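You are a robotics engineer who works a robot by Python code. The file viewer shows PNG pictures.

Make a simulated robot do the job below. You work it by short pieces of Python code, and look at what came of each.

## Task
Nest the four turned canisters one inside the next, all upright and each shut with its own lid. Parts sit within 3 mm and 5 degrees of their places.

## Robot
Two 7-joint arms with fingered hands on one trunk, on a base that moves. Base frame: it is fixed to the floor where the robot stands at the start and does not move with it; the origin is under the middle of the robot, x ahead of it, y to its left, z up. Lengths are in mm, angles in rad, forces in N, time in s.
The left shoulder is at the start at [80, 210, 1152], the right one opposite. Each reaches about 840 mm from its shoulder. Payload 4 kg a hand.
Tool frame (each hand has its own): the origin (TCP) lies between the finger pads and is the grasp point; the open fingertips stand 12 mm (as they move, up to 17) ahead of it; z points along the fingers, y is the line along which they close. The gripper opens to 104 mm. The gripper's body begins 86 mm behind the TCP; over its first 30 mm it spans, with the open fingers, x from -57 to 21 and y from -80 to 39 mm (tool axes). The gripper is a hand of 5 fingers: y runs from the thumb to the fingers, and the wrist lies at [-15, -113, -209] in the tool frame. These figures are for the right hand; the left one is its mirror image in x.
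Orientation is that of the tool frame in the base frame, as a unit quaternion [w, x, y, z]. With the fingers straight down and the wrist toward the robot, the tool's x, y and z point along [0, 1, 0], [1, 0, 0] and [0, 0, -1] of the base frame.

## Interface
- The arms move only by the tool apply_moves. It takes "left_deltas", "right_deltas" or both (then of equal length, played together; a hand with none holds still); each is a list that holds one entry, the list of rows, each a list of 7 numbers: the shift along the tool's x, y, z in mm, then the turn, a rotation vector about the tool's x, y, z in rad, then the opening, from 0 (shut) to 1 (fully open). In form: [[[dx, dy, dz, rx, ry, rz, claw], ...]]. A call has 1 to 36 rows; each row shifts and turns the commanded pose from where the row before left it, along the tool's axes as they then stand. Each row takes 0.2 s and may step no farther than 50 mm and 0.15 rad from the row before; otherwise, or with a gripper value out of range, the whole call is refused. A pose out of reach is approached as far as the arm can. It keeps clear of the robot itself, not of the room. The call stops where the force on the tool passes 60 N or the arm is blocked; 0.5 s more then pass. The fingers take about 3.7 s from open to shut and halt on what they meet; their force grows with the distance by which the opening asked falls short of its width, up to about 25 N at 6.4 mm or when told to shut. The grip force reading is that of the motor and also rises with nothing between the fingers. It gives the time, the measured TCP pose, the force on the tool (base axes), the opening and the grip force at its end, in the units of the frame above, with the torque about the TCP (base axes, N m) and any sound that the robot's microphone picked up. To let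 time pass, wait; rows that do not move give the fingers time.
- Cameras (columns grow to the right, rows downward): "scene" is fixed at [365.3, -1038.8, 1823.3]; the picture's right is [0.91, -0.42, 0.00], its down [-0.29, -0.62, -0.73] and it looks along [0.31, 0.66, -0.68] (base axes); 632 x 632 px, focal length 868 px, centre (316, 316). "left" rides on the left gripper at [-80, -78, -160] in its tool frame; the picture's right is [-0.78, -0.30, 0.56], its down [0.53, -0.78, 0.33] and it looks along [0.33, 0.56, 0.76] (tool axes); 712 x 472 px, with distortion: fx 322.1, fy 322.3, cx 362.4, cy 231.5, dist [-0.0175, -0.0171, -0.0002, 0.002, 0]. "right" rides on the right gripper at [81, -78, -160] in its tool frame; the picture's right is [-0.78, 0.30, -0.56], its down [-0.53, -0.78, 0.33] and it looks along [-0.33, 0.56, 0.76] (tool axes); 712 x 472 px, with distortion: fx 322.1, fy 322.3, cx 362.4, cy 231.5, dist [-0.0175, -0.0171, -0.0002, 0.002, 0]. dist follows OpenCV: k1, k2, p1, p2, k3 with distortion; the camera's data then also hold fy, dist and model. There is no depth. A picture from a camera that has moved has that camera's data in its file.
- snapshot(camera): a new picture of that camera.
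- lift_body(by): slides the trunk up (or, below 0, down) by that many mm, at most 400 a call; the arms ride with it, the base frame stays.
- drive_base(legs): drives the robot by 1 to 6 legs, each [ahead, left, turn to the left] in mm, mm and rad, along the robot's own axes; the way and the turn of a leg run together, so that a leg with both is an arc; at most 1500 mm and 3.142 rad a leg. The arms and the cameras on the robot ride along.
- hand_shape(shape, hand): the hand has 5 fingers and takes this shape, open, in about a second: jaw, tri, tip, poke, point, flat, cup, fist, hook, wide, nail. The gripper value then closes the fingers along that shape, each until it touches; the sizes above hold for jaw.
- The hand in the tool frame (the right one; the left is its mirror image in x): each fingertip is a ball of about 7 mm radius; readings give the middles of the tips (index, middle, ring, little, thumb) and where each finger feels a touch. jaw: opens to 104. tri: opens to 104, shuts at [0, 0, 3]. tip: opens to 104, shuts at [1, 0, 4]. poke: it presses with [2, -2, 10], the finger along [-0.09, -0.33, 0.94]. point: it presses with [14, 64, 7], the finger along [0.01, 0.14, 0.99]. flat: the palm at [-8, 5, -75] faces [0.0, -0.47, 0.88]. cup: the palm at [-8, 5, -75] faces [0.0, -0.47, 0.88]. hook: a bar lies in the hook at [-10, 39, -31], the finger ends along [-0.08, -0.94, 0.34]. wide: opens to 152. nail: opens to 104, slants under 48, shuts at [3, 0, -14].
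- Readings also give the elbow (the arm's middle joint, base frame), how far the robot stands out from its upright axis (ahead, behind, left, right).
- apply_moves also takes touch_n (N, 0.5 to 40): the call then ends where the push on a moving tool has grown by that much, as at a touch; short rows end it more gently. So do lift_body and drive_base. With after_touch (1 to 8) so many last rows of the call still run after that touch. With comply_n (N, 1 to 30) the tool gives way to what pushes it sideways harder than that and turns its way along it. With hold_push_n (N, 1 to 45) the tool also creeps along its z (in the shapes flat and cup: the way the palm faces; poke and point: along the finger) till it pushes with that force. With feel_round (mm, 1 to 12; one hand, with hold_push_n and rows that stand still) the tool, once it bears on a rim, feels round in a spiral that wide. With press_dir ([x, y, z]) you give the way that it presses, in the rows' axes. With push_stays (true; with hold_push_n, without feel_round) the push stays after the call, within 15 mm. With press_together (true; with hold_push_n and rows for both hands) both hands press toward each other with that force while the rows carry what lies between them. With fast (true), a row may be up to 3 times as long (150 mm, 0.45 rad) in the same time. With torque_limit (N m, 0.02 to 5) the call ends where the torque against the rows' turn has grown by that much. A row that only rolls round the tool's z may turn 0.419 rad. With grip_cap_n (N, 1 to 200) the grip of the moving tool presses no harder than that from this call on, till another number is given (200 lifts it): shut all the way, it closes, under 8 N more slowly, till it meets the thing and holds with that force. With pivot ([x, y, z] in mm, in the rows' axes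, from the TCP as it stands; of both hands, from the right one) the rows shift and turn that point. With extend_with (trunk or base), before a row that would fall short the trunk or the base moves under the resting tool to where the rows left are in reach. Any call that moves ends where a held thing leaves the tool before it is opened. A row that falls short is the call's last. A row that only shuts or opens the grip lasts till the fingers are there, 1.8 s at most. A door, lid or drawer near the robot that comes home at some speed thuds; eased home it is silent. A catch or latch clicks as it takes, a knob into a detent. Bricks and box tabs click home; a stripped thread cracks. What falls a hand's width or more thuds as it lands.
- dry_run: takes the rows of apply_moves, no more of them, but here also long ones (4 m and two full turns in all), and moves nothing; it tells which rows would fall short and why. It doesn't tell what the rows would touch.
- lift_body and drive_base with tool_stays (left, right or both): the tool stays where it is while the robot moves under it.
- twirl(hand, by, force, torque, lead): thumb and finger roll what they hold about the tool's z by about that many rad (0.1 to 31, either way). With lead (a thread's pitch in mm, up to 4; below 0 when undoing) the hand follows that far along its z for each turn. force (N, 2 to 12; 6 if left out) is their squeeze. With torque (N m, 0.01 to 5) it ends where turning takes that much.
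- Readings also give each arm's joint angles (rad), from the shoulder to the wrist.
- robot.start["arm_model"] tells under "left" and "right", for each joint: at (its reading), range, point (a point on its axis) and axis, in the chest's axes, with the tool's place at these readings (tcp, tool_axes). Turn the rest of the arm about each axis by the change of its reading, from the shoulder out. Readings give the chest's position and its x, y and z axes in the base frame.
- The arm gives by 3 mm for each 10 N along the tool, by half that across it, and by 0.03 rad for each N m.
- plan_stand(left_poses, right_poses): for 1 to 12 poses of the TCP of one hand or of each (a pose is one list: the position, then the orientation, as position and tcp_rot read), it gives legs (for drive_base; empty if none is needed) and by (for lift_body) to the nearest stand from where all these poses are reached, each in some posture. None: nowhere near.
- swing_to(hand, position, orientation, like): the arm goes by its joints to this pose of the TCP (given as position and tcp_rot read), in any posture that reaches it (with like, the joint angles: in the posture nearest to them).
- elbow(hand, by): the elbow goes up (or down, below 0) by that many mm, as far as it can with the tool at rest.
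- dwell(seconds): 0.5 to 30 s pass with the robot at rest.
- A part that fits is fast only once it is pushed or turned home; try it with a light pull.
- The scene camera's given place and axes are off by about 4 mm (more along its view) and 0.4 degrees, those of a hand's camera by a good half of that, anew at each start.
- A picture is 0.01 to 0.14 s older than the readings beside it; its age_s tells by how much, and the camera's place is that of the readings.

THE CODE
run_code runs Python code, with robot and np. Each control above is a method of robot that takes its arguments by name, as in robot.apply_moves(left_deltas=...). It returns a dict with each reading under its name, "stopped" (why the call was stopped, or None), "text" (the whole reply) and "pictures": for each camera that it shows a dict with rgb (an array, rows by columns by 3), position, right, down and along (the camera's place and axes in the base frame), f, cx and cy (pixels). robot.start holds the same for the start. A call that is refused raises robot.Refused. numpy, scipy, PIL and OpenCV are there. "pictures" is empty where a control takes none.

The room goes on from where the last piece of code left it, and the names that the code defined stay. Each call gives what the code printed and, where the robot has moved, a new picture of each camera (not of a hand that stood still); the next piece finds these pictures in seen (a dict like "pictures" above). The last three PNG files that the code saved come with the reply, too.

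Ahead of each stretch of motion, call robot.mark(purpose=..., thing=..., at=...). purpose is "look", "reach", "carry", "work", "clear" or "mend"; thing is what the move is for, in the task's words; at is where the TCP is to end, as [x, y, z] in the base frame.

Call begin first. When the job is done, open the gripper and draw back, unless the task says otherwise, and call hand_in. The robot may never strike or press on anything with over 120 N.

Request:
begin()

```text
The code runs in /workdir/runs/start0.
time: 0.0
left_position: [610.1, -1.0, 1111.7]
left_tcp_rot: [-0.002, 0.707, 0.707, 0.0]
left_wrist_force: [-0.2, 0.5, 0.2]
left_torque: [0.03, 0.0, -0.02]
left_gripper_width: 103.7
left_finger_force: 0.1
left_shape: jaw
left_fingertips: [[-5.2, 58.2, 3.1], [11.1, 58.6, 3.5], [28.2, 60.8, 0.1], [43.1, 57.6, -19.3], [-0.1, -58.7, 1.5]]
left_joint angles: [-0.398, 1.37, -0.077, 1.121, -0.192, -1.887, 0.319]
left_elbow: [347.3, 98.6, 1074.7]
right_position: [432.7, -406.5, 1144.4]
right_tcp_rot: [-0.002, 0.707, 0.707, -0.001]
right_wrist_force: [-0.4, 0.1, -0.8]
right_torque: [0.0, 0.01, -0.03]
right_gripper_width: 103.9
right_finger_force: 0.0
right_shape: jaw
right_fingertips: [[5.7, 57.6, 3.1], [-12.1, 58.9, 4.7], [-28.4, 59.2, -0.1], [-43.9, 57.2, -19.3], [0.1, -59.4, 1.9]]
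right_joint angles: [1.159, 1.422, -0.497, 1.663, 1.211, -2.014, 0.173]
right_elbow: [186.0, -482.8, 1089.4]
trunk travel left (down, up): [-527.0, 313.0]
robot x, y, heading: [-0.8, -0.3, -0.0]
stands out: [686.0, 270.0, 293.0, 551.0]
chest position: [2.7, -3.3, 1151.6]
chest axes: [[1.0, 0.0, -0.0028], [0.0, 1.0, 0.0016], [0.0028, -0.0016, 1.0]]
at 0 s; pictures: scene, right, left
```

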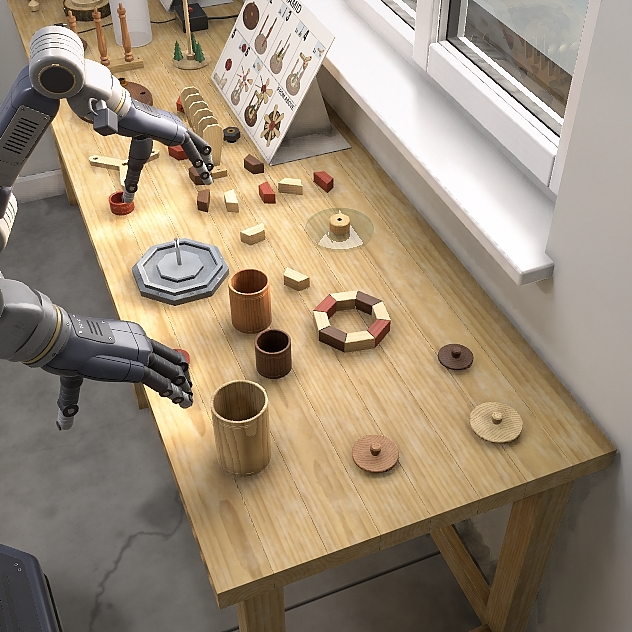

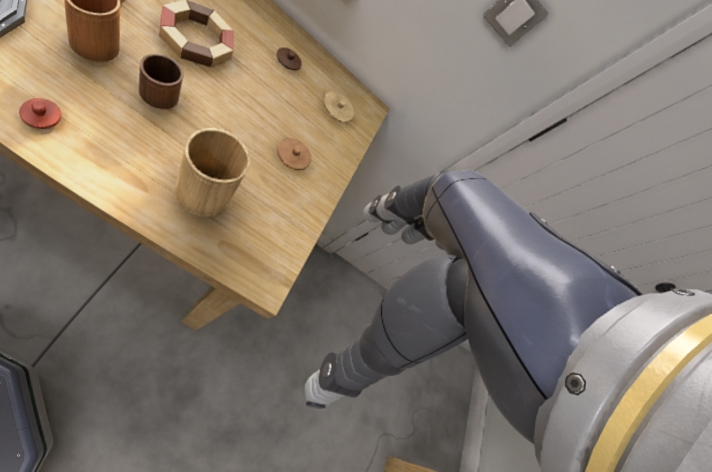

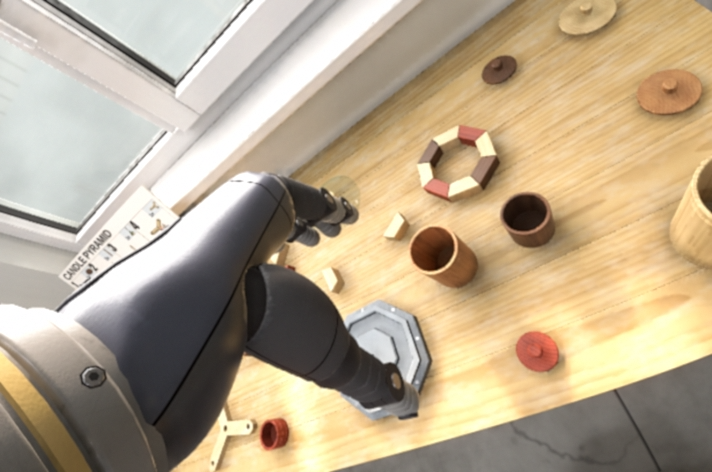

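```python
import numpy as np, cv2
from PIL import Image
S=robot.start
print(S.keys())
for k,p in S['pictures'].items():
    print(k,{a:(b if a!='rgb' else b.shape) for a,b in p.items()})
    Image.fromarray(p['rgb']).save(f's0_{k}.png')
print(S['arm_model'])
def crop(p,x0,y0,x1,y1,s,name):
    im=Image.fromarray(p['rgb'] if isinstance(p,dict) else p).crop((x0,y0,x1,y1)).resize(((x1-x0)*s,(y1-y0)*s),Image.BICUBIC)
    im.save(name)
P0=S['pictures']
crop(P0['scene'],190,250,330,490,5,'a.png')
crop(P0['scene'],330,320,540,490,5,'b.png')
crop(P0['scene'],70,130,270,310,5,'c.png')
```

```text
dict_keys(['stopped', 'text', 'time', 'left_position', 'left_tcp_rot', 'left_wrist_force', 'left_torque', 'left_gripper_width', 'left_finger_force', 'left_shape', 'left_fingertips', 'left_joint angles', 'left_elbow', 'right_position', 'right_tcp_rot', 'right_wrist_force', 'right_torque', 'right_gripper_width', 'right_finger_force', 'right_shape', 'right_fingertips', 'right_joint angles', 'right_elbow', 'trunk travel left (down, up)', 'robot x, y, heading', 'stands out', 'chest position', 'chest axes', 'pictures', 'arm_model'])
scene {'position': array([  365.3, -1038.8,  1823.3]), 'right': array([ 0.906 , -0.4233,  0.    ]), 'down': array([-0.2881, -0.6167, -0.7326]), 'along': array([ 0.3101,  0.6637, -0.6807]), 'f': 868.2, 'cx': 316.0, 'cy': 316.0, 'age_s': 0.048, 'rgb': (632, 632, 3)}
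right {'position': array([ 355.5, -325.1, 1303.5]), 'right': array([ 0.2971, -0.7767,  0.5555]), 'down': array([-0.7769, -0.5349, -0.3323]), 'along': array([ 0.5551, -0.3328, -0.7622]), 'f': 322.1, 'cx': 362.4, 'cy': 231.5, 'fy': 322.3, 'dist': array([-0.0175, -0.0171, -0.0002,  0.002 ,  0.    ]), 'model': 'radial', 'age_s': 0.049, 'rgb': (472, 712, 3)}
left {'position': array([ 532.8,  -83.9, 1271.4]), 'right': array([-0.2954, -0.7761, -0.5571]), 'down': array([-0.7782,  0.5338, -0.331 ]), 'along': array([ 0.5544,  0.3358, -0.7616]), 'f': 322.1, 'cx': 362.4, 'cy': 231.5, 'fy': 322.3, 'dist': array([-0.0175, -0.0171, -0.0002,  0.002 ,  0.    ]), 'model': 'radial', 'age_s': 0.044, 'rgb': (472, 712, 3)}
{'left': {'at': [-0.39706, 1.36991, -0.07732, 1.11963, -0.19111, -1.88757, 0.31974], 'range': [[-1.8675, 1.8675], [-1.15192, 2.16421], [-2.56563, 2.56563], [0.03491, 2.56563], [-2.86234, 2.86234], [-2.00713, 2.00713], [-3.00197, 3.00197]], 'point': [[76.6, 211.9, 70.0], [76.8, 211.8, 0.0], [158.2, 177.7, -17.7], [345.0, 101.0, -78.5], [380.9, 78.0, 9.8], [489.1, 17.3, 171.9], [531.4, 17.3, 116.1]], 'axis': [[-0.0028, 0.0016, 1.0], [-0.3867, -0.9222, 0.0004], [-0.9042, 0.3793, 0.1964], [-0.3996, -0.9136, -0.0753], [-0.5299, 0.2972, -0.7942], [-0.2502, -0.9497, -0.1885], [-0.6049, 0.0013, 0.7963]], 'slides': [False, False, False, False, False, False, False], 'tcp': [603.3, 2.0, -36.9], 'tool_axes': [[-0.0001, 1.0, -0.0018], [1.0, 0.0002, 0.0039], [0.0039, -0.0018, -1.0]]}, 'right': {'at': [1.1596, 1.42244, -0.49794, 1.664, 1.21108, -2.01428, 0.17331], 'range': [[-1.8675, 1.8675], [-1.15192, 2.16421], [-2.56563, 2.56563], [0.03491, 2.56563], [-2.86234, 2.86234], [-2.00713, 2.00713], [-3.00197, 3.00197]], 'point': [[76.6, -208.1, 70.6], [76.8, -208.2, 0.6], [112.4, -289.8, -12.4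], [185.8, -481.7, -60.4], [220.0, -448.7, 25.4], [311.5, -416.6, 204.9], [353.9, -416.7, 149.2]], 'axis': [[0.0028, -0.0016, -1.0], [-0.9166, -0.3998, -0.0019], [0.3958, -0.9068, -0.1453], [-0.7784, -0.4152, 0.4709], [0.4484, 0.1574, 0.8799], [0.1373, -0.9848, 0.1062], [0.6054, -0.0014, -0.7959]], 'slides': [False, False, False, False, False, False, False], 'tcp': [425.9, -401.9, -3.9], 'tool_axes': [[0.0, 1.0, -0.0018], [1.0, 0.0, 0.0045], [0.0045, -0.0018, -1.0]]}}
at 0 s; pictures: a.png, b.png, c.png
```

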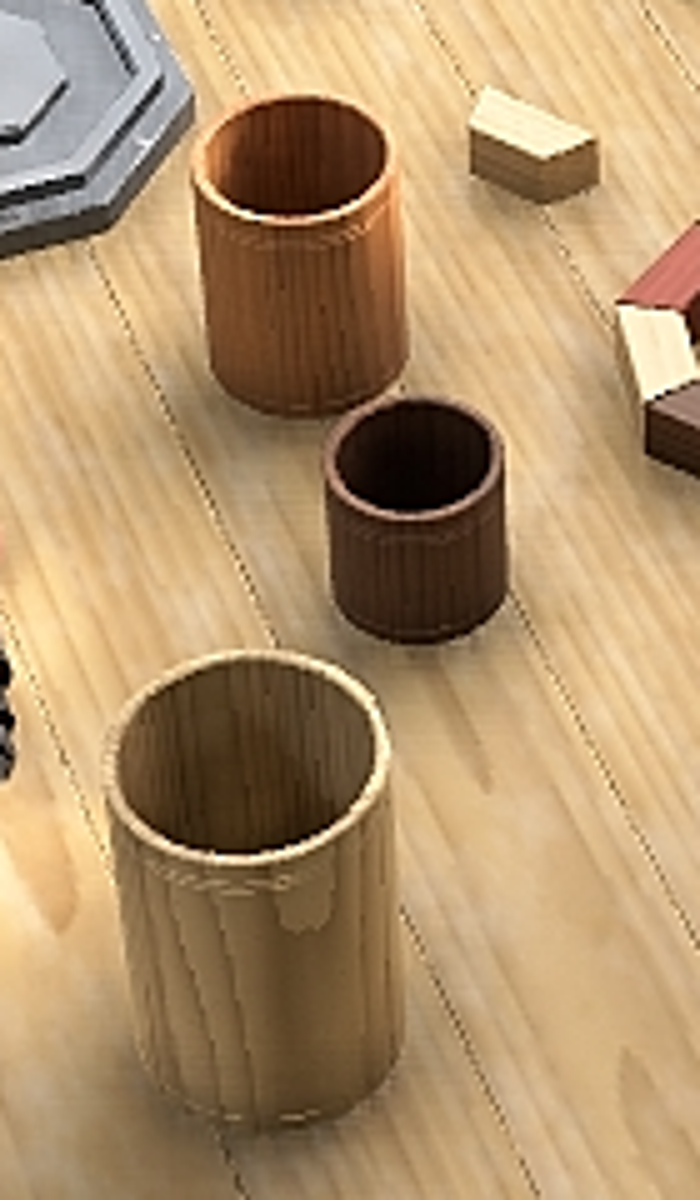

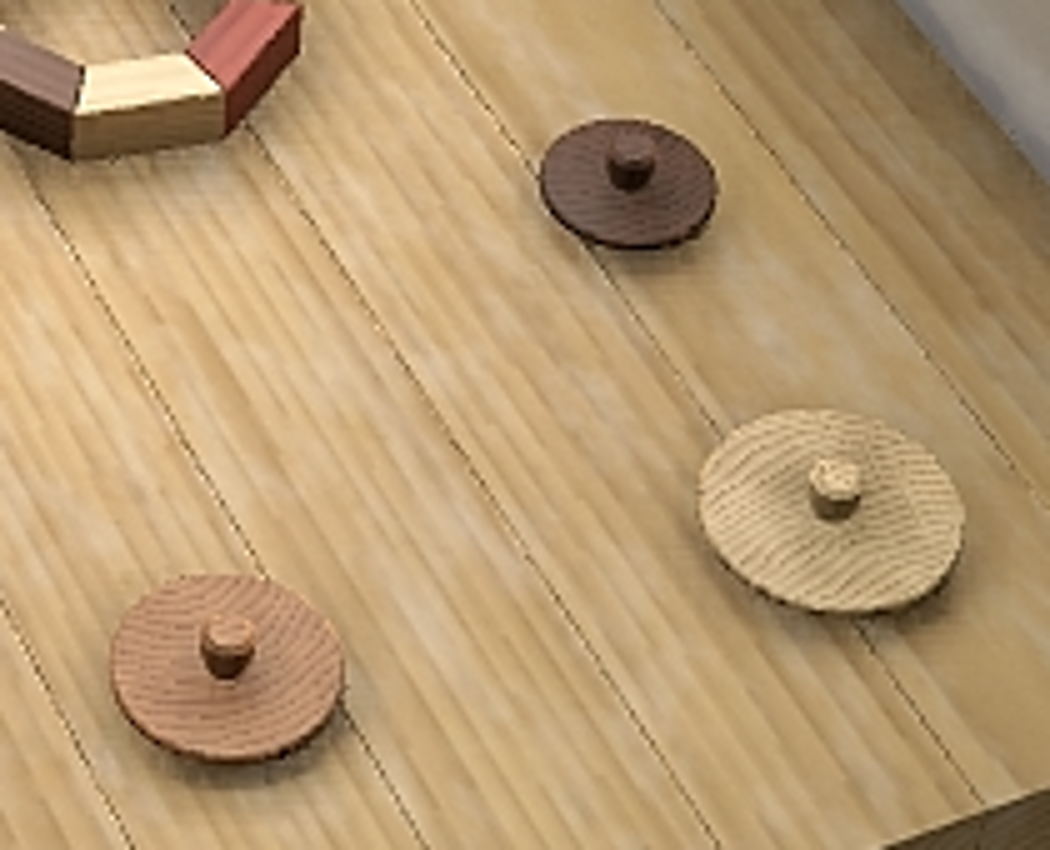

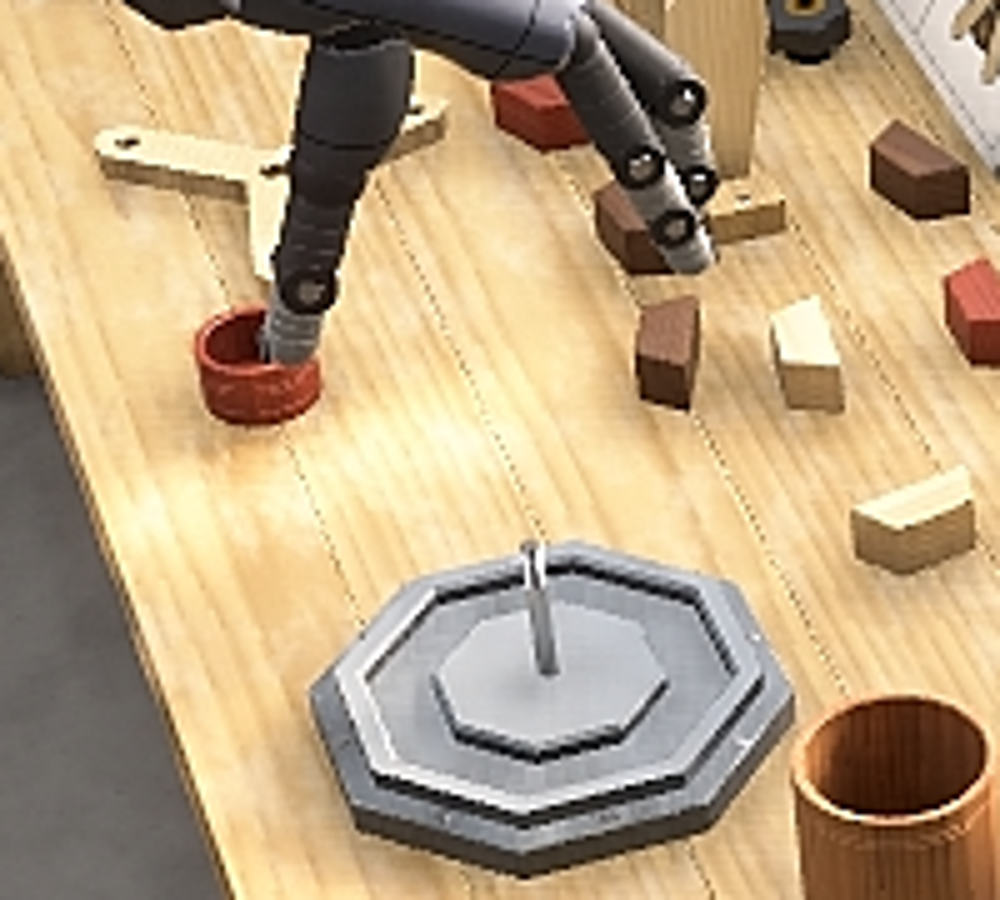

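```python
crop(P0['right'],0,0,380,240,4,'a.png')
crop(P0['left'],400,0,712,390,3,'b.png')
crop(P0['left'],230,390,330,472,8,'c.png')
```

```text
at 0 s; pictures: a.png, b.png, c.png
```

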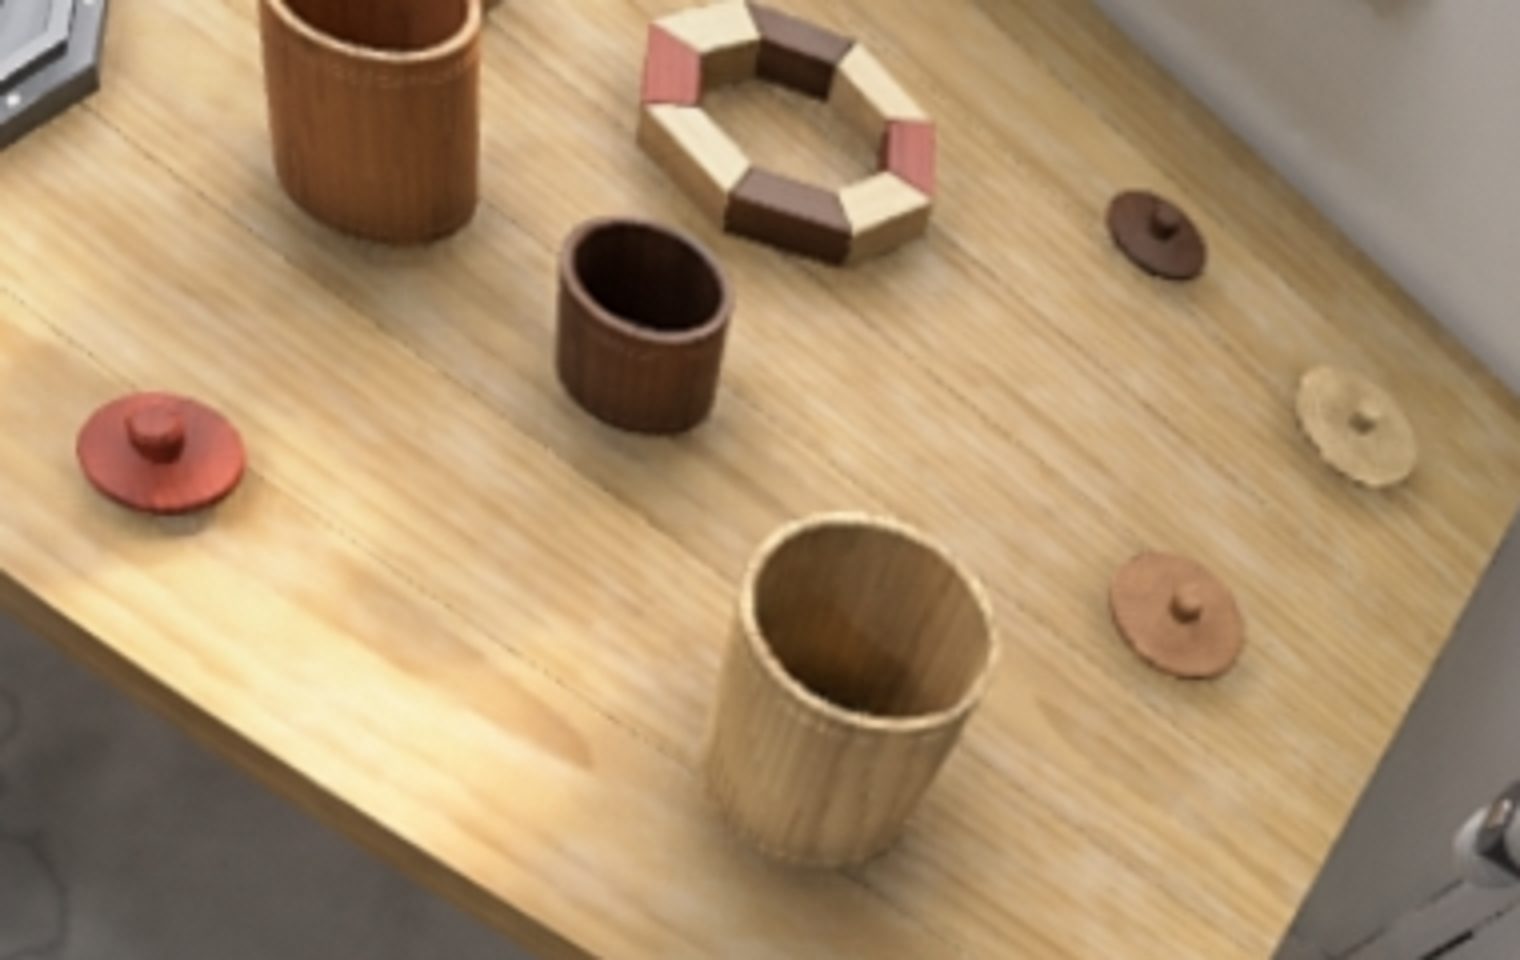

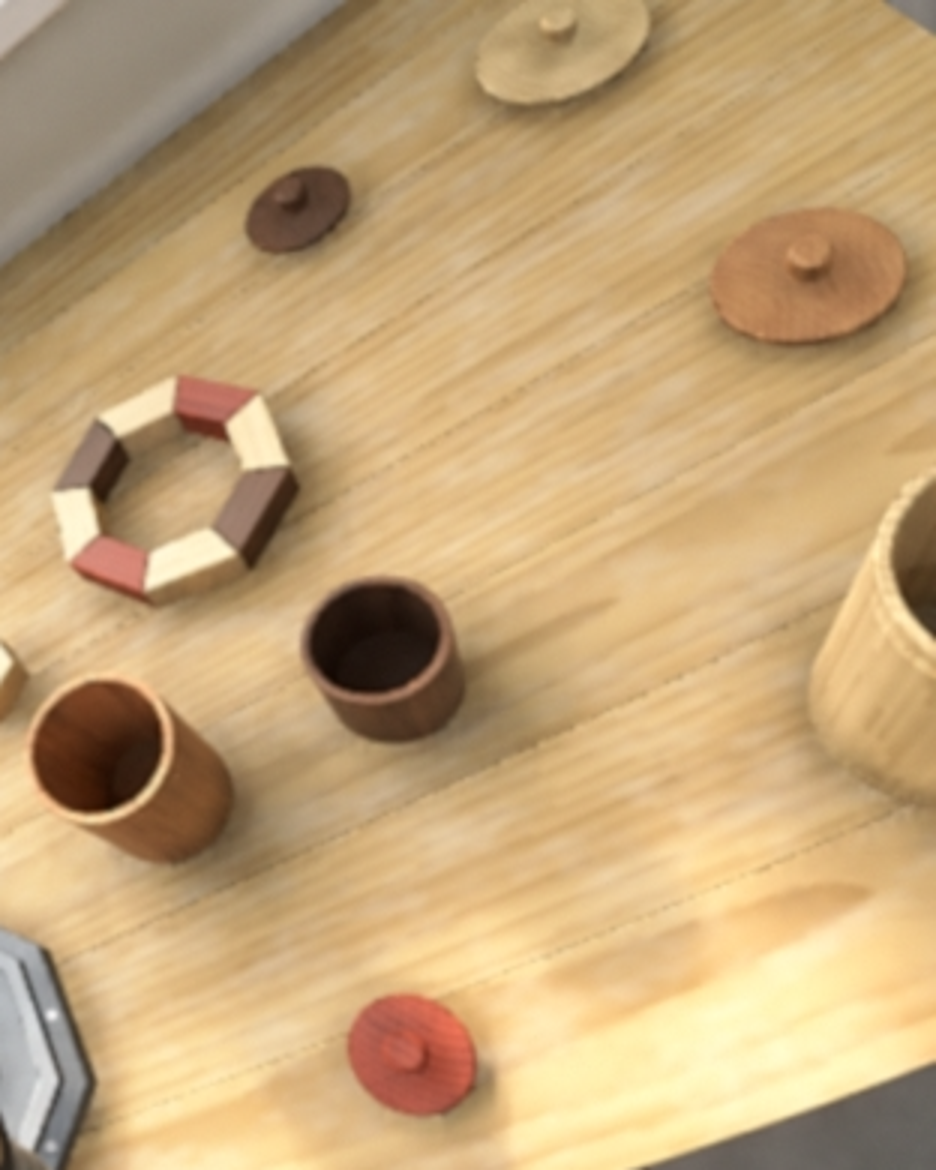

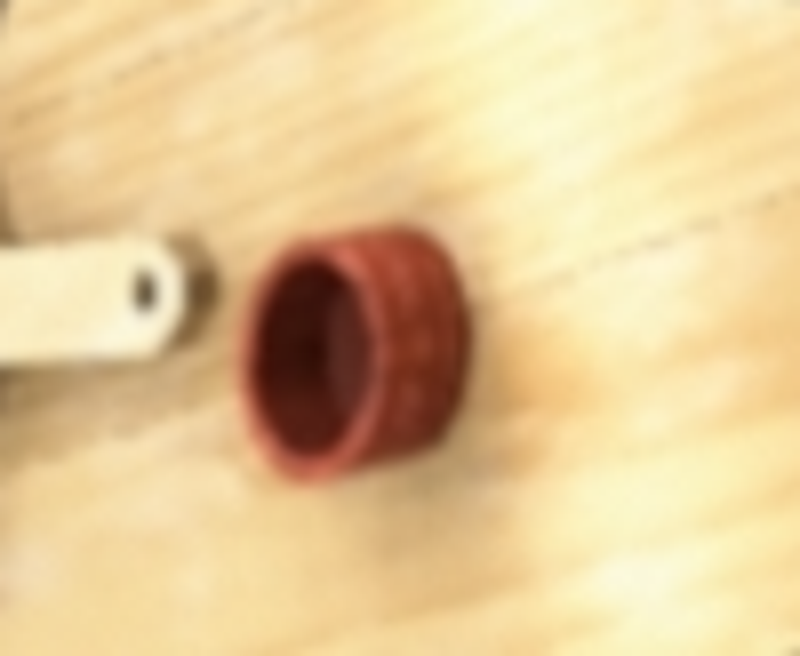

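```python
from scipy.spatial.transform import Rotation as Rot
from scipy.optimize import least_squares
np.set_printoptions(precision=2,suppress=True,linewidth=150)
def camR(p):
    M=np.array([p['right'],p['down'],p['along']],float)
    U,_,V=np.linalg.svd(M); return U@V
def proj(p,X):
    X=np.atleast_2d(np.array(X,float)); c=(X-p['position'])@camR(p).T
    x=c[:,0]/c[:,2]; y=c[:,1]/c[:,2]
    if 'dist' in p:
        k1,k2,p1,p2,k3=p['dist']; r2=x*x+y*y; d=1+k1*r2+k2*r2*r2+k3*r2**3
        x,y=x*d+2*p1*x*y+p2*(r2+2*x*x), y*d+p1*(r2+2*y*y)+2*p2*x*y
    return np.stack([p['cx']+p['f']*x,p['cy']+p.get('fy',p['f'])*y],1)
def ray(p,uv):
    uv=np.atleast_2d(np.array(uv,float))
    K=np.array([[p['f'],0,p['cx']],[0,p.get('fy',p['f']),p['cy']],[0,0,1]])
    n=cv2.undistortPointsIter(uv.reshape(-1,1,2),K,np.array(p.get('dist',np.zeros(5)),float),None,None,(3,50,1e-9)).reshape(-1,2)
    d=np.c_[n,np.ones(len(n))]@camR(p); return d/np.linalg.norm(d,axis=1)[:,None]
def onz(p,uv,z):
    d=ray(p,uv); t=(z-p['position'][2])/d[:,2]; return p['position']+d*t[:,None]
def tri(obs):
    A=np.zeros((3,3));b=np.zeros(3)
    for p,uv in obs:
        d=ray(p,uv)[0];M=np.eye(3)-np.outer(d,d);A+=M;b+=M@p['position']
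    X=np.linalg.solve(A,b)
    return X,[ (proj(p,X)[0]-uv).round(1) for p,uv in obs]
sc,ri,le=P0['scene'],P0['right'],P0['left']
def Sa(x,y): return np.array([190+x/5-.5,250+y/5-.5])
def Sb(x,y): return np.array([330+x/5-.5,320+y/5-.5])
def Sc(x,y): return np.array([70+x/5-.5,130+y/5-.5])
def Ra(x,y): return np.array([x/4-.5,y/4-.5])
def Lb(x,y): return np.array([400+x/3-.5,y/3-.5])
def Lc(x,y): return np.array([230+x/8-.5,390+y/8-.5])
pts={
'knob dark':[(sc,Sb(631,150)),(ri,Ra(1165,215)),(le,Lb(289,187))],
'knob oak':[(sc,Sb(836,477)),(ri,Ra(1370,412)),(le,Lb(558,19))],
'knob cherry':[(sc,Sb(228,634)),(ri,Ra(1188,598)),(le,Lb(810,251))],
'knob red':[(ri,Ra(155,424)),(le,Lb(403,1049))],
'rim cherry':[(sc,Sa(295,159)),(le,Lb(101,750))],
'rim dark':[(sc,Sa(414,459)),(ri,Ra(646,279)),(le,Lb(378,639))],
'rim oak':[(sc,Sa(247,757)),(ri,Ra(869,621))],
'rim red':[(sc,Sc(256,342)),(le,Lc(312,362))],
'ring bottom corner':[(sc,Sb(72,160)),(ri,Ra(846,264)),(le,Lb(299,486))],
'ring top corner':[(sc,Sb(76,112)),(ri,Ra(851,233)),(le,Lb(290,464))],
}
for k,o in pts.items(): print(k,*tri(o))
```

```text
knob dark [ 993.09 -230.56  821.79] [array([-0.4, -0.1]), array([ 1.7, -0.4]), array([-0.3,  2.2])]
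knob oak [ 974.17 -376.83  822.02] [array([-0.8,  0.4]), array([ 1.3, -0.3]), array([-0.9,  1.6])]
knob cherry [ 780.14 -350.37  821.18] [array([-1.3, -0.1]), array([1.8, 0.5]), array([-2.2,  1.3])]
knob red [575.31 -40.36 822.3 ] [array([-1. ,  0.1]), array([ 0.1, -1. ])]
rim cherry [725.84   0.15 884.15] [array([-0.7,  0.6]), array([-0.7, -0.9])]
rim dark [ 716.54 -119.27  856.28] [array([-1.1,  0. ]), array([1.2, 0.8]), array([-1.4, -0.3])]
rim oak [ 609.25 -262.35  911.84] [array([-0.1,  0.1]), array([ 0. , -0.1])]
rim red [618.32 440.44 804.02] [array([-1.2,  0.1]), array([ 0.1, -1.5])]
ring bottom corner [ 836.18 -139.5   801.69] [array([-0.2, -0.4]), array([0.4, 0.6]), array([-0.4,  0.1])]
ring top corner [ 836.38 -139.19  822.17] [array([-0.7,  0.2]), array([1.4, 0. ]), array([-0.8,  0.9])]
at 0 s; pictures: none, as the robot has not moved
```

```python
from scipy.ndimage import map_coordinates, gaussian_filter
def circ(c,r,n=72,a0=0,a1=2*np.pi):
    a=np.linspace(a0,a1,n,endpoint=False); return np.array(c,float)+r*np.c_[np.cos(a),np.sin(a),0*a]
def overlay(p,curves,box,s,name=None,gamma=1.0):
    x0,y0,x1,y1=[int(v) for v in box]
    im=np.array(Image.fromarray(p['rgb']).crop((x0,y0,x1,y1)).resize(((x1-x0)*s,(y1-y0)*s),Image.BICUBIC))
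    if gamma!=1: im=(255*(im/255.)**gamma).astype(np.uint8)
    im=np.ascontiguousarray(im)
    cols=[(0,255,0),(0,200,255),(255,0,255),(0,0,255),(255,255,0)]
    for i,C in enumerate(curves):
        C=np.atleast_2d(C)
        uv=proj(p,C) if C.shape[1]==3 else C
        for u,v in uv:
            cv2.circle(im,(int(round((u+.5-x0)*s-.5)),int(round((v+.5-y0)*s-.5))),1,cols[i%5],-1)
    if name: Image.fromarray(im).save(name)
    return im
def around(p,X,h):
    u,v=proj(p,X)[0]; return (int(u-h),int(v-h),int(u-h)+2*h,int(v-h)+2*h)
# rough widths
def width(p,a,b,z): 
    Q=onz(p,[a,b],z); return Q.mean(0),np.linalg.norm(Q[0]-Q[1])
print('oak out',width(sc,Sa(103,762),Sa(392,753),912),'in',width(sc,Sa(119,762),Sa(376,753),912)[1])
print('cherry out',width(sc,Sa(192,162),Sa(399,157),884),'in',width(sc,Sa(204,162),Sa(387,157),884)[1])
print('dark out',width(sc,Sa(322,461),Sa(507,457),856),'in',width(sc,Sa(335,461),Sa(493,457),856)[1])
print('red out',width(sc,Sc(195,344),Sc(319,340),828))
print('oak lid',width(sc,Sb(697,505),Sb(966,515),810),'knob',width(sc,Sb(810,478),Sb(861,478),822)[1])
print('cherry lid',width(sc,Sb(110,664),Sb(344,668),810),'knob',width(sc,Sb(202,635),Sb(254,635),822)[1])
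print('dark lid',width(sc,Sb(539,180),Sb(718,185),810),'knob',width(sc,Sb(607,151),Sb(655,151),822)[1])
print('red lid',width(ri,Ra(77,448),Ra(246,457),810),'knob',width(ri,Ra(126,424),Ra(185,426),822)[1])
crop(sc,345,428,405,480,16,'a.png');crop(ri,12,90,70,138,16,'b.png');crop(sc,205,372,280,482,10,'c.png')
```

```text
oak out (array([ 609.44, -262.6 ,  912.  ]), np.float64(80.48623447089751)) in 71.56656002220497
cherry out (array([727.56,   0.92, 884.  ]), np.float64(68.65323081495913)) in 60.68833910259569
dark out (array([ 718.33, -119.78,  856.  ]), np.float64(58.68144857694887)) in 50.11610468821601
red out (array([614.89, 404.76, 828.  ]), np.float64(48.55971596307464))
oak lid (array([ 974.42, -379.08,  810.  ]), np.float64(81.07757100468518)) knob 15.39156760191821
cherry lid (array([ 780.52, -354.09,  810.  ]), np.float64(68.56036449575481)) knob 15.167494075087598
dark lid (array([ 992.31, -233.99,  810.  ]), np.float64(58.26094985169822)) knob 15.613483817563417
red lid (array([574.74, -42.38, 810.  ]), np.float64(46.627308876951936)) knob 16.001892828236322
at 0 s; pictures: a.png, b.png, c.png
```

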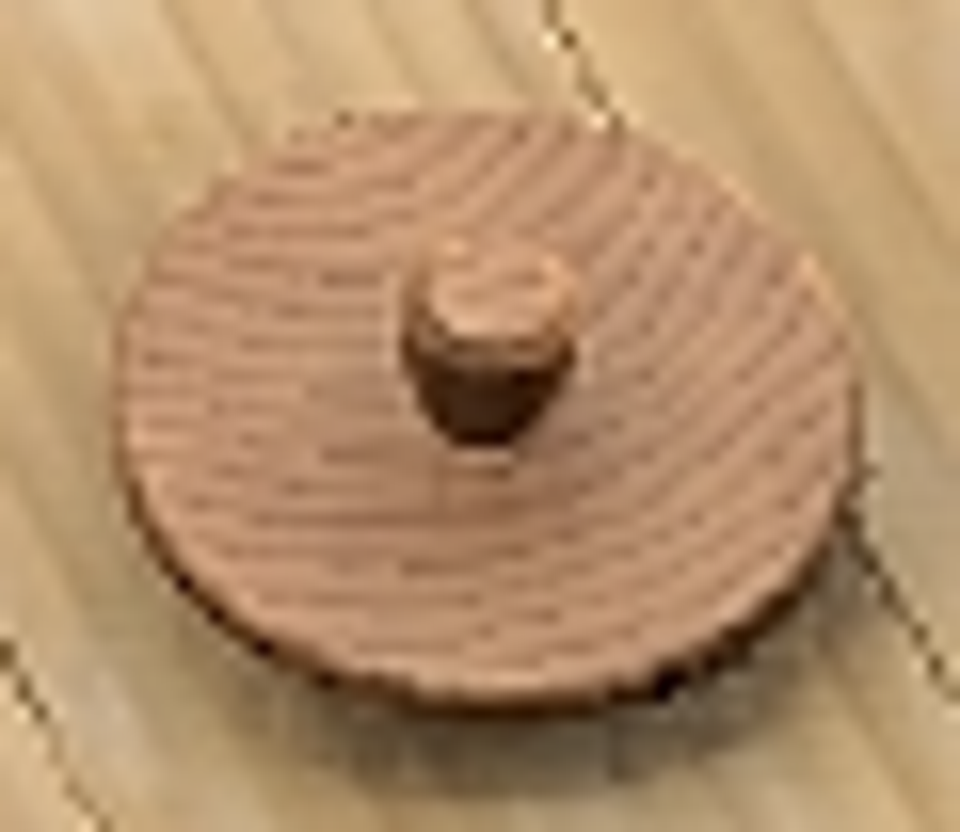

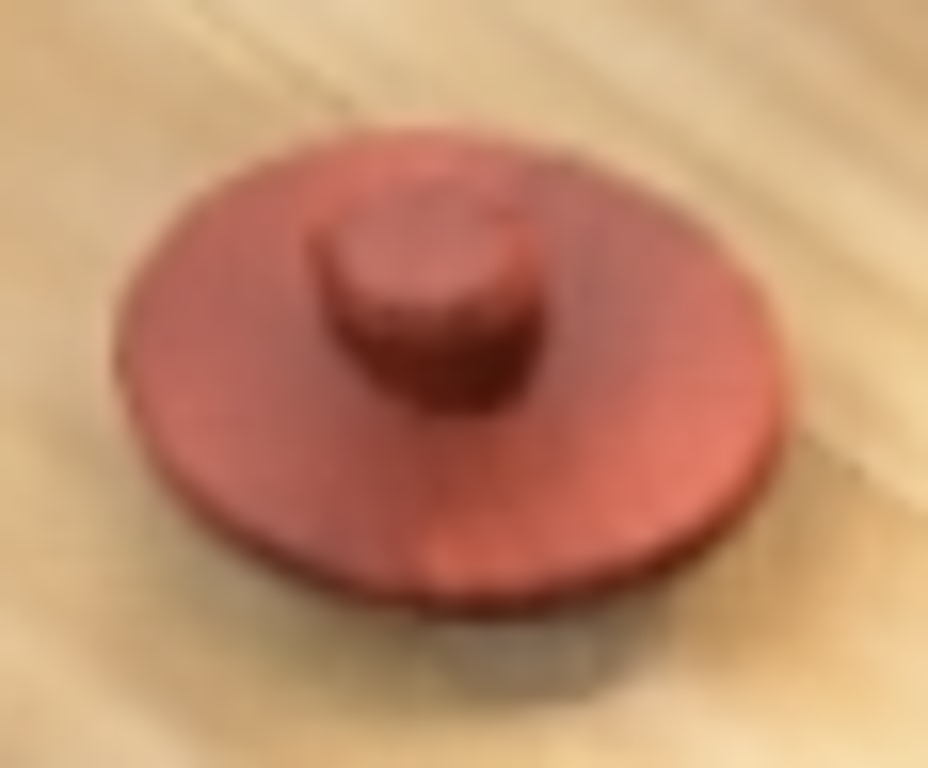

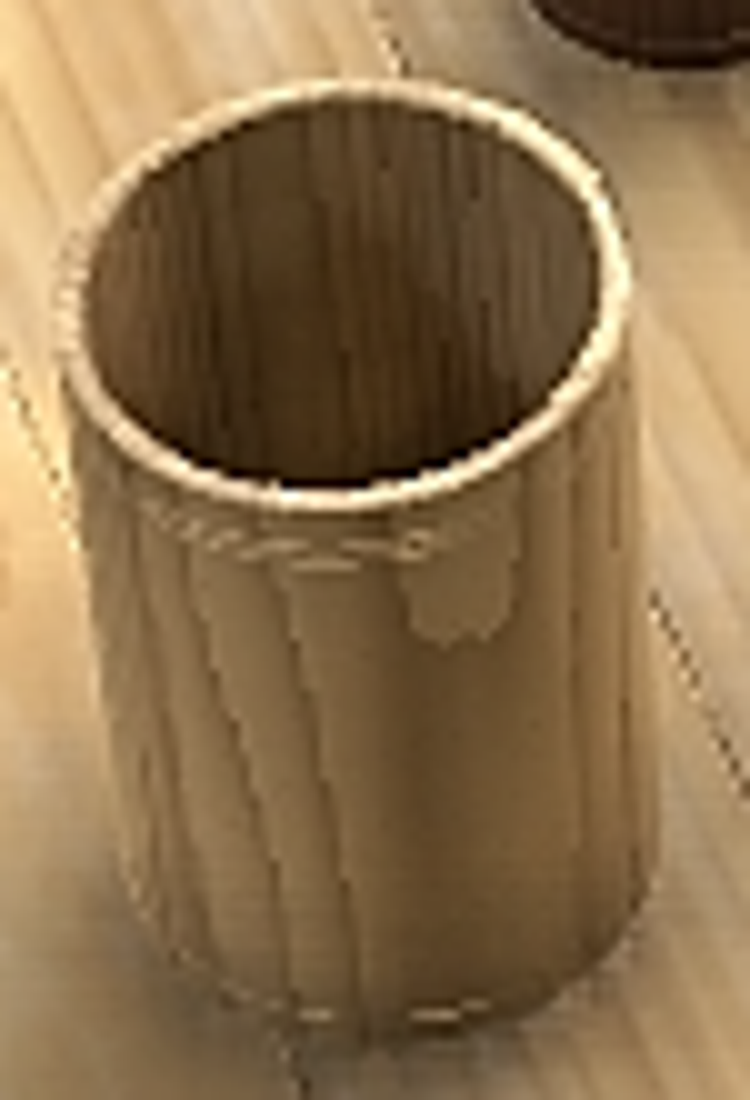

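```python
def corr(p,c):
    # c: 3 shifts, 3 turns in the camera's own axes
    R=camR(p); q=dict(p); q['position']=p['position']+R.T@c[:3]
    R2=Rot.from_rotvec(c[3:6]).as_matrix().T@R
    q['right'],q['down'],q['along']=R2; return q
def edges(p,C,Cout,rng=2.0,sign=0,sig=0.6,minq=6,chan=None):
    # C: 3D points on the outline, Cout: points a bit outward. sign +1: brighter outward
    im=gaussian_filter(p['rgb'].astype(float),(sig,sig,0))
    uv=proj(p,C); t=np.roll(uv,-1,0)-np.roll(uv,1,0); n=np.c_[t[:,1],-t[:,0]]; n/=np.linalg.norm(n,axis=1)[:,None]
    n*=np.sign(((proj(p,Cout)-uv)*n).sum(1))[:,None]
    s=np.arange(-rng,rng+.01,.1); out=[];idx=[];Q=[]
    H,W=im.shape[:2]
    from scipy.ndimage import spline_filter
    sp=[spline_filter(im[...,k],3) for k in range(3)]
    for i in range(len(uv)):
        q=uv[i]+s[:,None]*n[i]
        if q.min()<1 or q[:,0].max()>W-2 or q[:,1].max()>H-2: continue
        v=np.stack([map_coordinates(sp[k],[q[:,1],q[:,0]],order=3,prefilter=False) for k in range(3)],1)
        g=np.gradient(v,.1,axis=0)
        if chan is not None: g=g@np.array(chan,float)
        else: g=np.linalg.norm(g,axis=1)/3**.5 if sign==0 else sign*g.mean(1)
        j=g.argmax()
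        if 0<j<len(s)-1 and g[j]>minq: out.append(q[j]);idx.append(i);Q.append(g[j])
    return np.array(out),np.array(idx),np.array(Q)
def cres(p,uv,c,r,nrm=(0,0,1)):
    # pixel residual of edge points to a 3D circle
    c=np.array(c,float);nrm=np.array(nrm,float);nrm=nrm/np.linalg.norm(nrm)
    d=ray(p,uv); X=p['position']+d*(((c-p['position'])@nrm)/(d@nrm))[:,None]
    e=X-c; e/=np.linalg.norm(e,axis=1)[:,None]; Y=c+r*e; T=np.cross(nrm,e)
    a=proj(p,Y); t=proj(p,Y+.1*T)-a; t/=np.linalg.norm(t,axis=1)[:,None]
    return (uv-a)[:,0]*t[:,1]-(uv-a)[:,1]*t[:,0]
def fit1(p,uv0,z,r,sign=1,rng=2.0,n=72,fixr=False,keep=None,**kw):
    c=onz(p,uv0,z)[0]
    for it in range(3):
        E,idx,Q=edges(p,circ(c,r,n),circ(c,r+1,n),rng if it==0 else 1.5,sign,**kw)
        if keep is not None: E=E[keep(E)]
        f=least_squares(lambda v:cres(p,E,[v[0],v[1],z],r if fixr else v[2]),[c[0],c[1],r],loss='cauchy',f_scale=.3)
        c=np.array([f.x[0],f.x[1],z]); r=r if fixr else f.x[2]
    ok=np.abs(f.fun)<.7
    return c,r,E[ok],f.fun[ok].std()
rin={'oak':36,'cherry':30.5,'dark':25,'red':19.5}; zr={'oak':912,'cherry':884,'dark':856,'red':828}
OBS=[];tiles=[]
nm={id(sc):'scene',id(ri):'right',id(le):'left'}
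for k in rin:
    for p,uv in pts['rim '+k]:
        c,r,E,sd=fit1(p,uv,zr[k],rin[k]); print(k,nm[id(p)],c,round(r,2),len(E),round(sd,2))
        OBS.append((nm[id(p)],p,'rim '+k,E))
        tiles.append(overlay(p,[E],around(p,c,40),4))
for k in rin:
    for p,uv in pts['knob '+k]:
        X=onz(p,uv,822)[0];X[2]=809
        c,r,E,sd=fit1(p,proj(p,X)[0],809,rin[k]+4,sign=0); print('lid',k,nm[id(p)],c,round(r,2),len(E),round(sd,2))
        OBS.append((nm[id(p)],p,'lid '+k,E))
        tiles.append(overlay(p,[E],around(p,c,40),4))
def sheet(tiles,n,name):
    t=list(tiles)
    while len(t)%n: t.append(t[0]*0)
    Image.fromarray(np.vstack([np.hstack(t[i:i+n]) for i in range(0,len(t),n)])).save(name)
sheet(tiles,5,'a.png')
print('table corners',onz(sc,[(218,594),(617,451),(60,150)],800))
print('table corners',onz(ri,[(276,316),(389,111)],800))
# sill: front top edge as a line along y
for z in (880,900,920,940,960,980): print(z,onz(sc,[(521,274),(330,60)],z)[:,:2].ravel(),onz(le,[(420,2),(245,170)],z)[:,:2].ravel())
```

```text
oak scene [ 609.44 -261.53  912.  ] 36.38 72 0.2
oak right [ 611.25 -263.7   912.  ] 36.43 72 0.22
cherry scene [728.34   2.49 884.  ] 30.46 72 0.18
cherry left [727.35   1.22 884.  ] 30.94 72 0.12
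dark scene [ 718.82 -118.44  856.  ] 25.18 72 0.23
dark right [ 718.51 -117.3   856.  ] 24.92 72 0.12
dark left [ 717.22 -118.88  856.  ] 25.42 68 0.19
red scene [614.44 406.88 828.  ] 19.1 58 0.26
red left [613.17 414.91 828.  ] 19.01 67 0.19
lid oak scene [ 975.05 -377.79  809.  ] 39.58 68 0.25
lid oak right [ 970.81 -374.03  809.  ] 39.11 67 0.23
lid oak left [ 973.94 -378.45  809.  ] 40.2 48 0.2
lid cherry scene [ 781.06 -352.31  809.  ] 33.91 59 0.26
lid cherry right [ 778.9  -348.54  809.  ] 33.79 58 0.3
lid cherry left [ 779.17 -352.25  809.  ] 34.63 56 0.28
lid dark scene [ 992.47 -234.    809.  ] 29.86 65 0.28
lid dark right [ 986.46 -230.29  809.  ] 29.49 71 0.3
lid dark left [ 990.8  -231.42  809.  ] 29.81 70 0.33
lid red right [575.66 -40.73 809.  ] 22.87 59 0.26
lid red left [572.65 -40.03 809.  ] 23.71 69 0.22
table corners [[ 494.52 -464.1   800.  ]
 [1111.48 -496.54  800.  ]
 [ 550.88  676.93  800.  ]]
table corners [[ 491.78 -458.21  800.  ]
 [1096.25 -492.2   800.  ]]
880 [1151.77 -171.   1196.93  663.84] [1200.57 -202.96 1176.16  326.6 ]
900 [1135.09 -189.4  1179.3   627.74] [1166.44 -196.88 1143.29  305.62]
920 [1118.42 -207.8  1161.67  591.64] [1132.32 -190.8  1110.41  284.65]
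940 [1101.74 -226.2  1144.04  555.54] [1098.2  -184.71 1077.54  263.67]
960 [1085.07 -244.6  1126.4   519.44] [1064.08 -178.63 1044.66  242.69]
980 [1068.39 -263.   1108.77  483.34] [1029.96 -172.54 1011.79  221.72]
at 0 s; pictures: a.png
```

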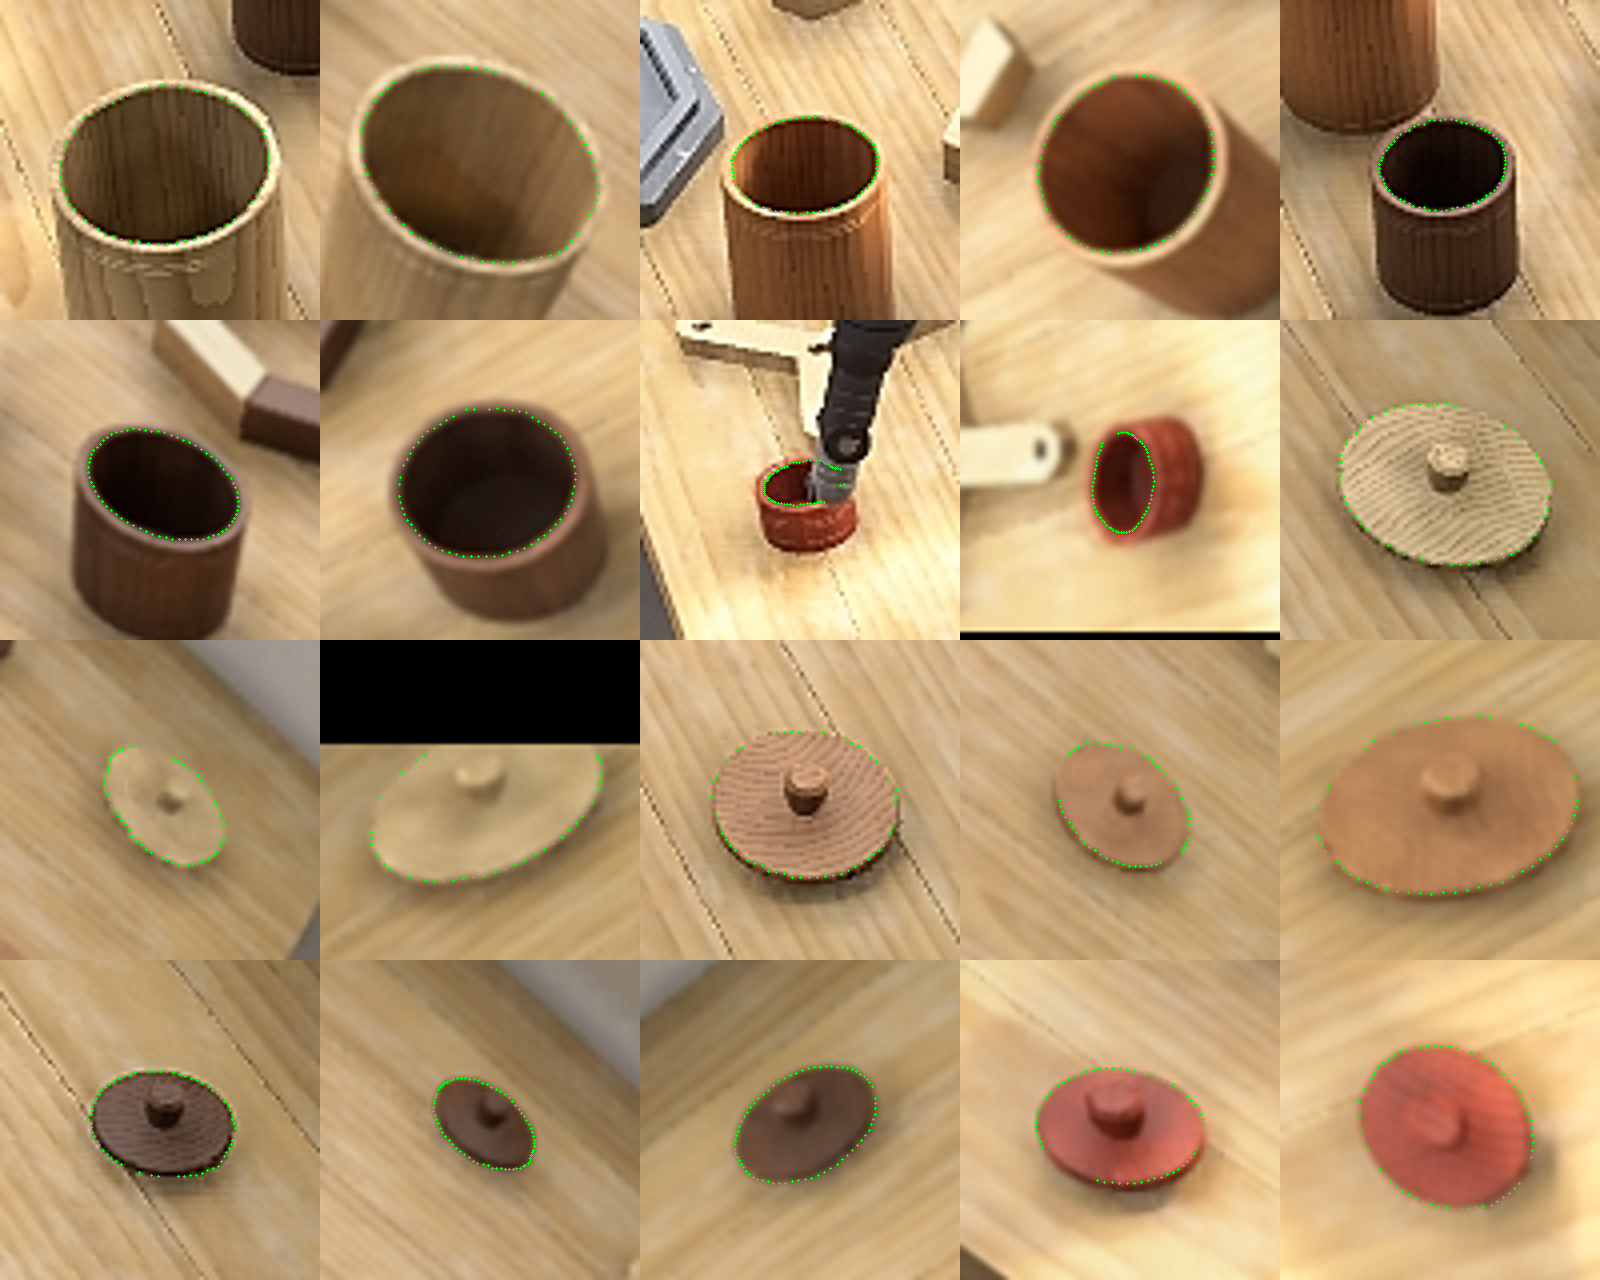

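```python
names=['oak','cherry','dark','red']
def bundle0():
    keys=['rim '+k for k in names]+['lid '+k for k in names]
    init={'rim oak':(610,-262),'rim cherry':(727,1),'rim dark':(718,-118),'rim red':(614,410),'lid oak':(974,-377),'lid cherry':(780,-351),'lid dark':(991,-232),'lid red':(574,-40)}
    def un(v):
        C={'scene':v[0:6],'left':v[6:12],'right':v[12:18]}
        O={}
        for i,k in enumerate(keys):
            j=i%4
            z=v[34]-v[35]*j if i<4 else v[36]
            O[k]=np.array([v[18+2*i],v[19+2*i],z])
        return C,O
    def res(v):
        C,O=un(v);r=[]
        for m,(cn,p,k,E) in enumerate(OBS):
            r.append(cres(corr(p,C[cn]),E,O[k],v[37+m])/(.25*np.sqrt(len(E)/3)))
        r.append(C['scene']/np.array([4,4,6,.007,.007,.007]))
        for h in ('left','right'): r.append(C[h]/np.array([2,2,3,.004,.004,.004]))
        return np.concatenate(r)
    v0=np.r_[np.zeros(18),np.array([init[k] for k in keys]).ravel(),912,28,809,[rin[o[2][4:]]+(4 if o[2][0]=='l' else 0) for o in OBS]]
    f=least_squares(res,v0,x_scale='jac'); cov=np.linalg.inv(f.jac.T@f.jac)
    print(np.sqrt(np.diag(cov))[18:37]); print(f.x[34:])
    return un(f.x)
CC,OB=bundle0()
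for k in CC: print(k,CC[k][:3],np.degrees(CC[k][3:]))
for k in OB: print(k,OB[k])
R0=np.array([[0,1,0],[1,0,0],[0,0,-1.]]).T
def Ryaw(deg): return Rot.from_euler('z',deg,degrees=True).as_matrix()@R0
def R2q(R): q=Rot.from_matrix(R).as_quat(); return [float(q[3]),float(q[0]),float(q[1]),float(q[2])]
def q2R(q): return Rot.from_quat([q[1],q[2],q[3],q[0]]).as_matrix()
def pose(x,y,z,yaw): return [float(x),float(y),float(z)]+R2q(Ryaw(yaw))
LP=[pose(574,-40,820,-25),pose(574,-40,900,-25),pose(614,410,840,0),pose(614,410,900,0),pose(718,-118,845,-25),pose(718,-118,960,-25)]
RP=[pose(991,-232,820,0),pose(991,-232,900,0),pose(974,-377,820,0),pose(780,-351,820,0),pose(718,-118,870,0),pose(727,1,980,20),pose(727,1,870,20),pose(610,-262,1030,0),pose(610,-262,900,0)]
print(robot.plan_stand(left_poses=LP,right_poses=RP)['text'])
print(robot.plan_stand(left_poses=LP)['text'])
print(robot.plan_stand(right_poses=RP)['text'])
```

```text
[1.98 1.6  2.48 2.31 2.4  1.97 2.66 4.65 3.55 2.21 2.63 1.96 3.66 2.17 2.05 2.21 2.96 0.5  3.44]
[920.54  30.45 809.74  36.07  36.09  30.34  30.32  25.09  25.    25.04  19.34  18.92  39.59  39.37  39.85  33.87  34.08  34.26  29.8   29.79  29.67
  23.09  23.58]
scene [-1.02  1.75  3.89] [ 0.23 -0.05  0.08]
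left [-0.2  -0.42  3.86] [ 0.02 -0.19  0.02]
right [ 1.08  0.65 -3.79] [0.17 0.   0.05]
rim oak [ 607.07 -263.62  920.54]
rim cherry [726.48   1.9  890.09]
rim dark [ 717.86 -115.9   859.64]
rim red [615.6  414.67 829.2 ]
lid oak [ 974.32 -373.18  809.74]
lid cherry [ 780.71 -347.4   809.74]
lid dark [ 991.68 -228.24  809.74]
lid red [575.85 -37.83 809.74]
legs: [[300.0, 75.0, 0.0], [0.0, 0.0, 0.262]]
by: 0.0
legs: [[150.0, 0.0, 0.0]]
by: 0.0
legs: [[300.0, 75.0, 0.0], [0.0, 0.0, 0.262]]
by: 0.0
at 0 s; pictures: scene
```

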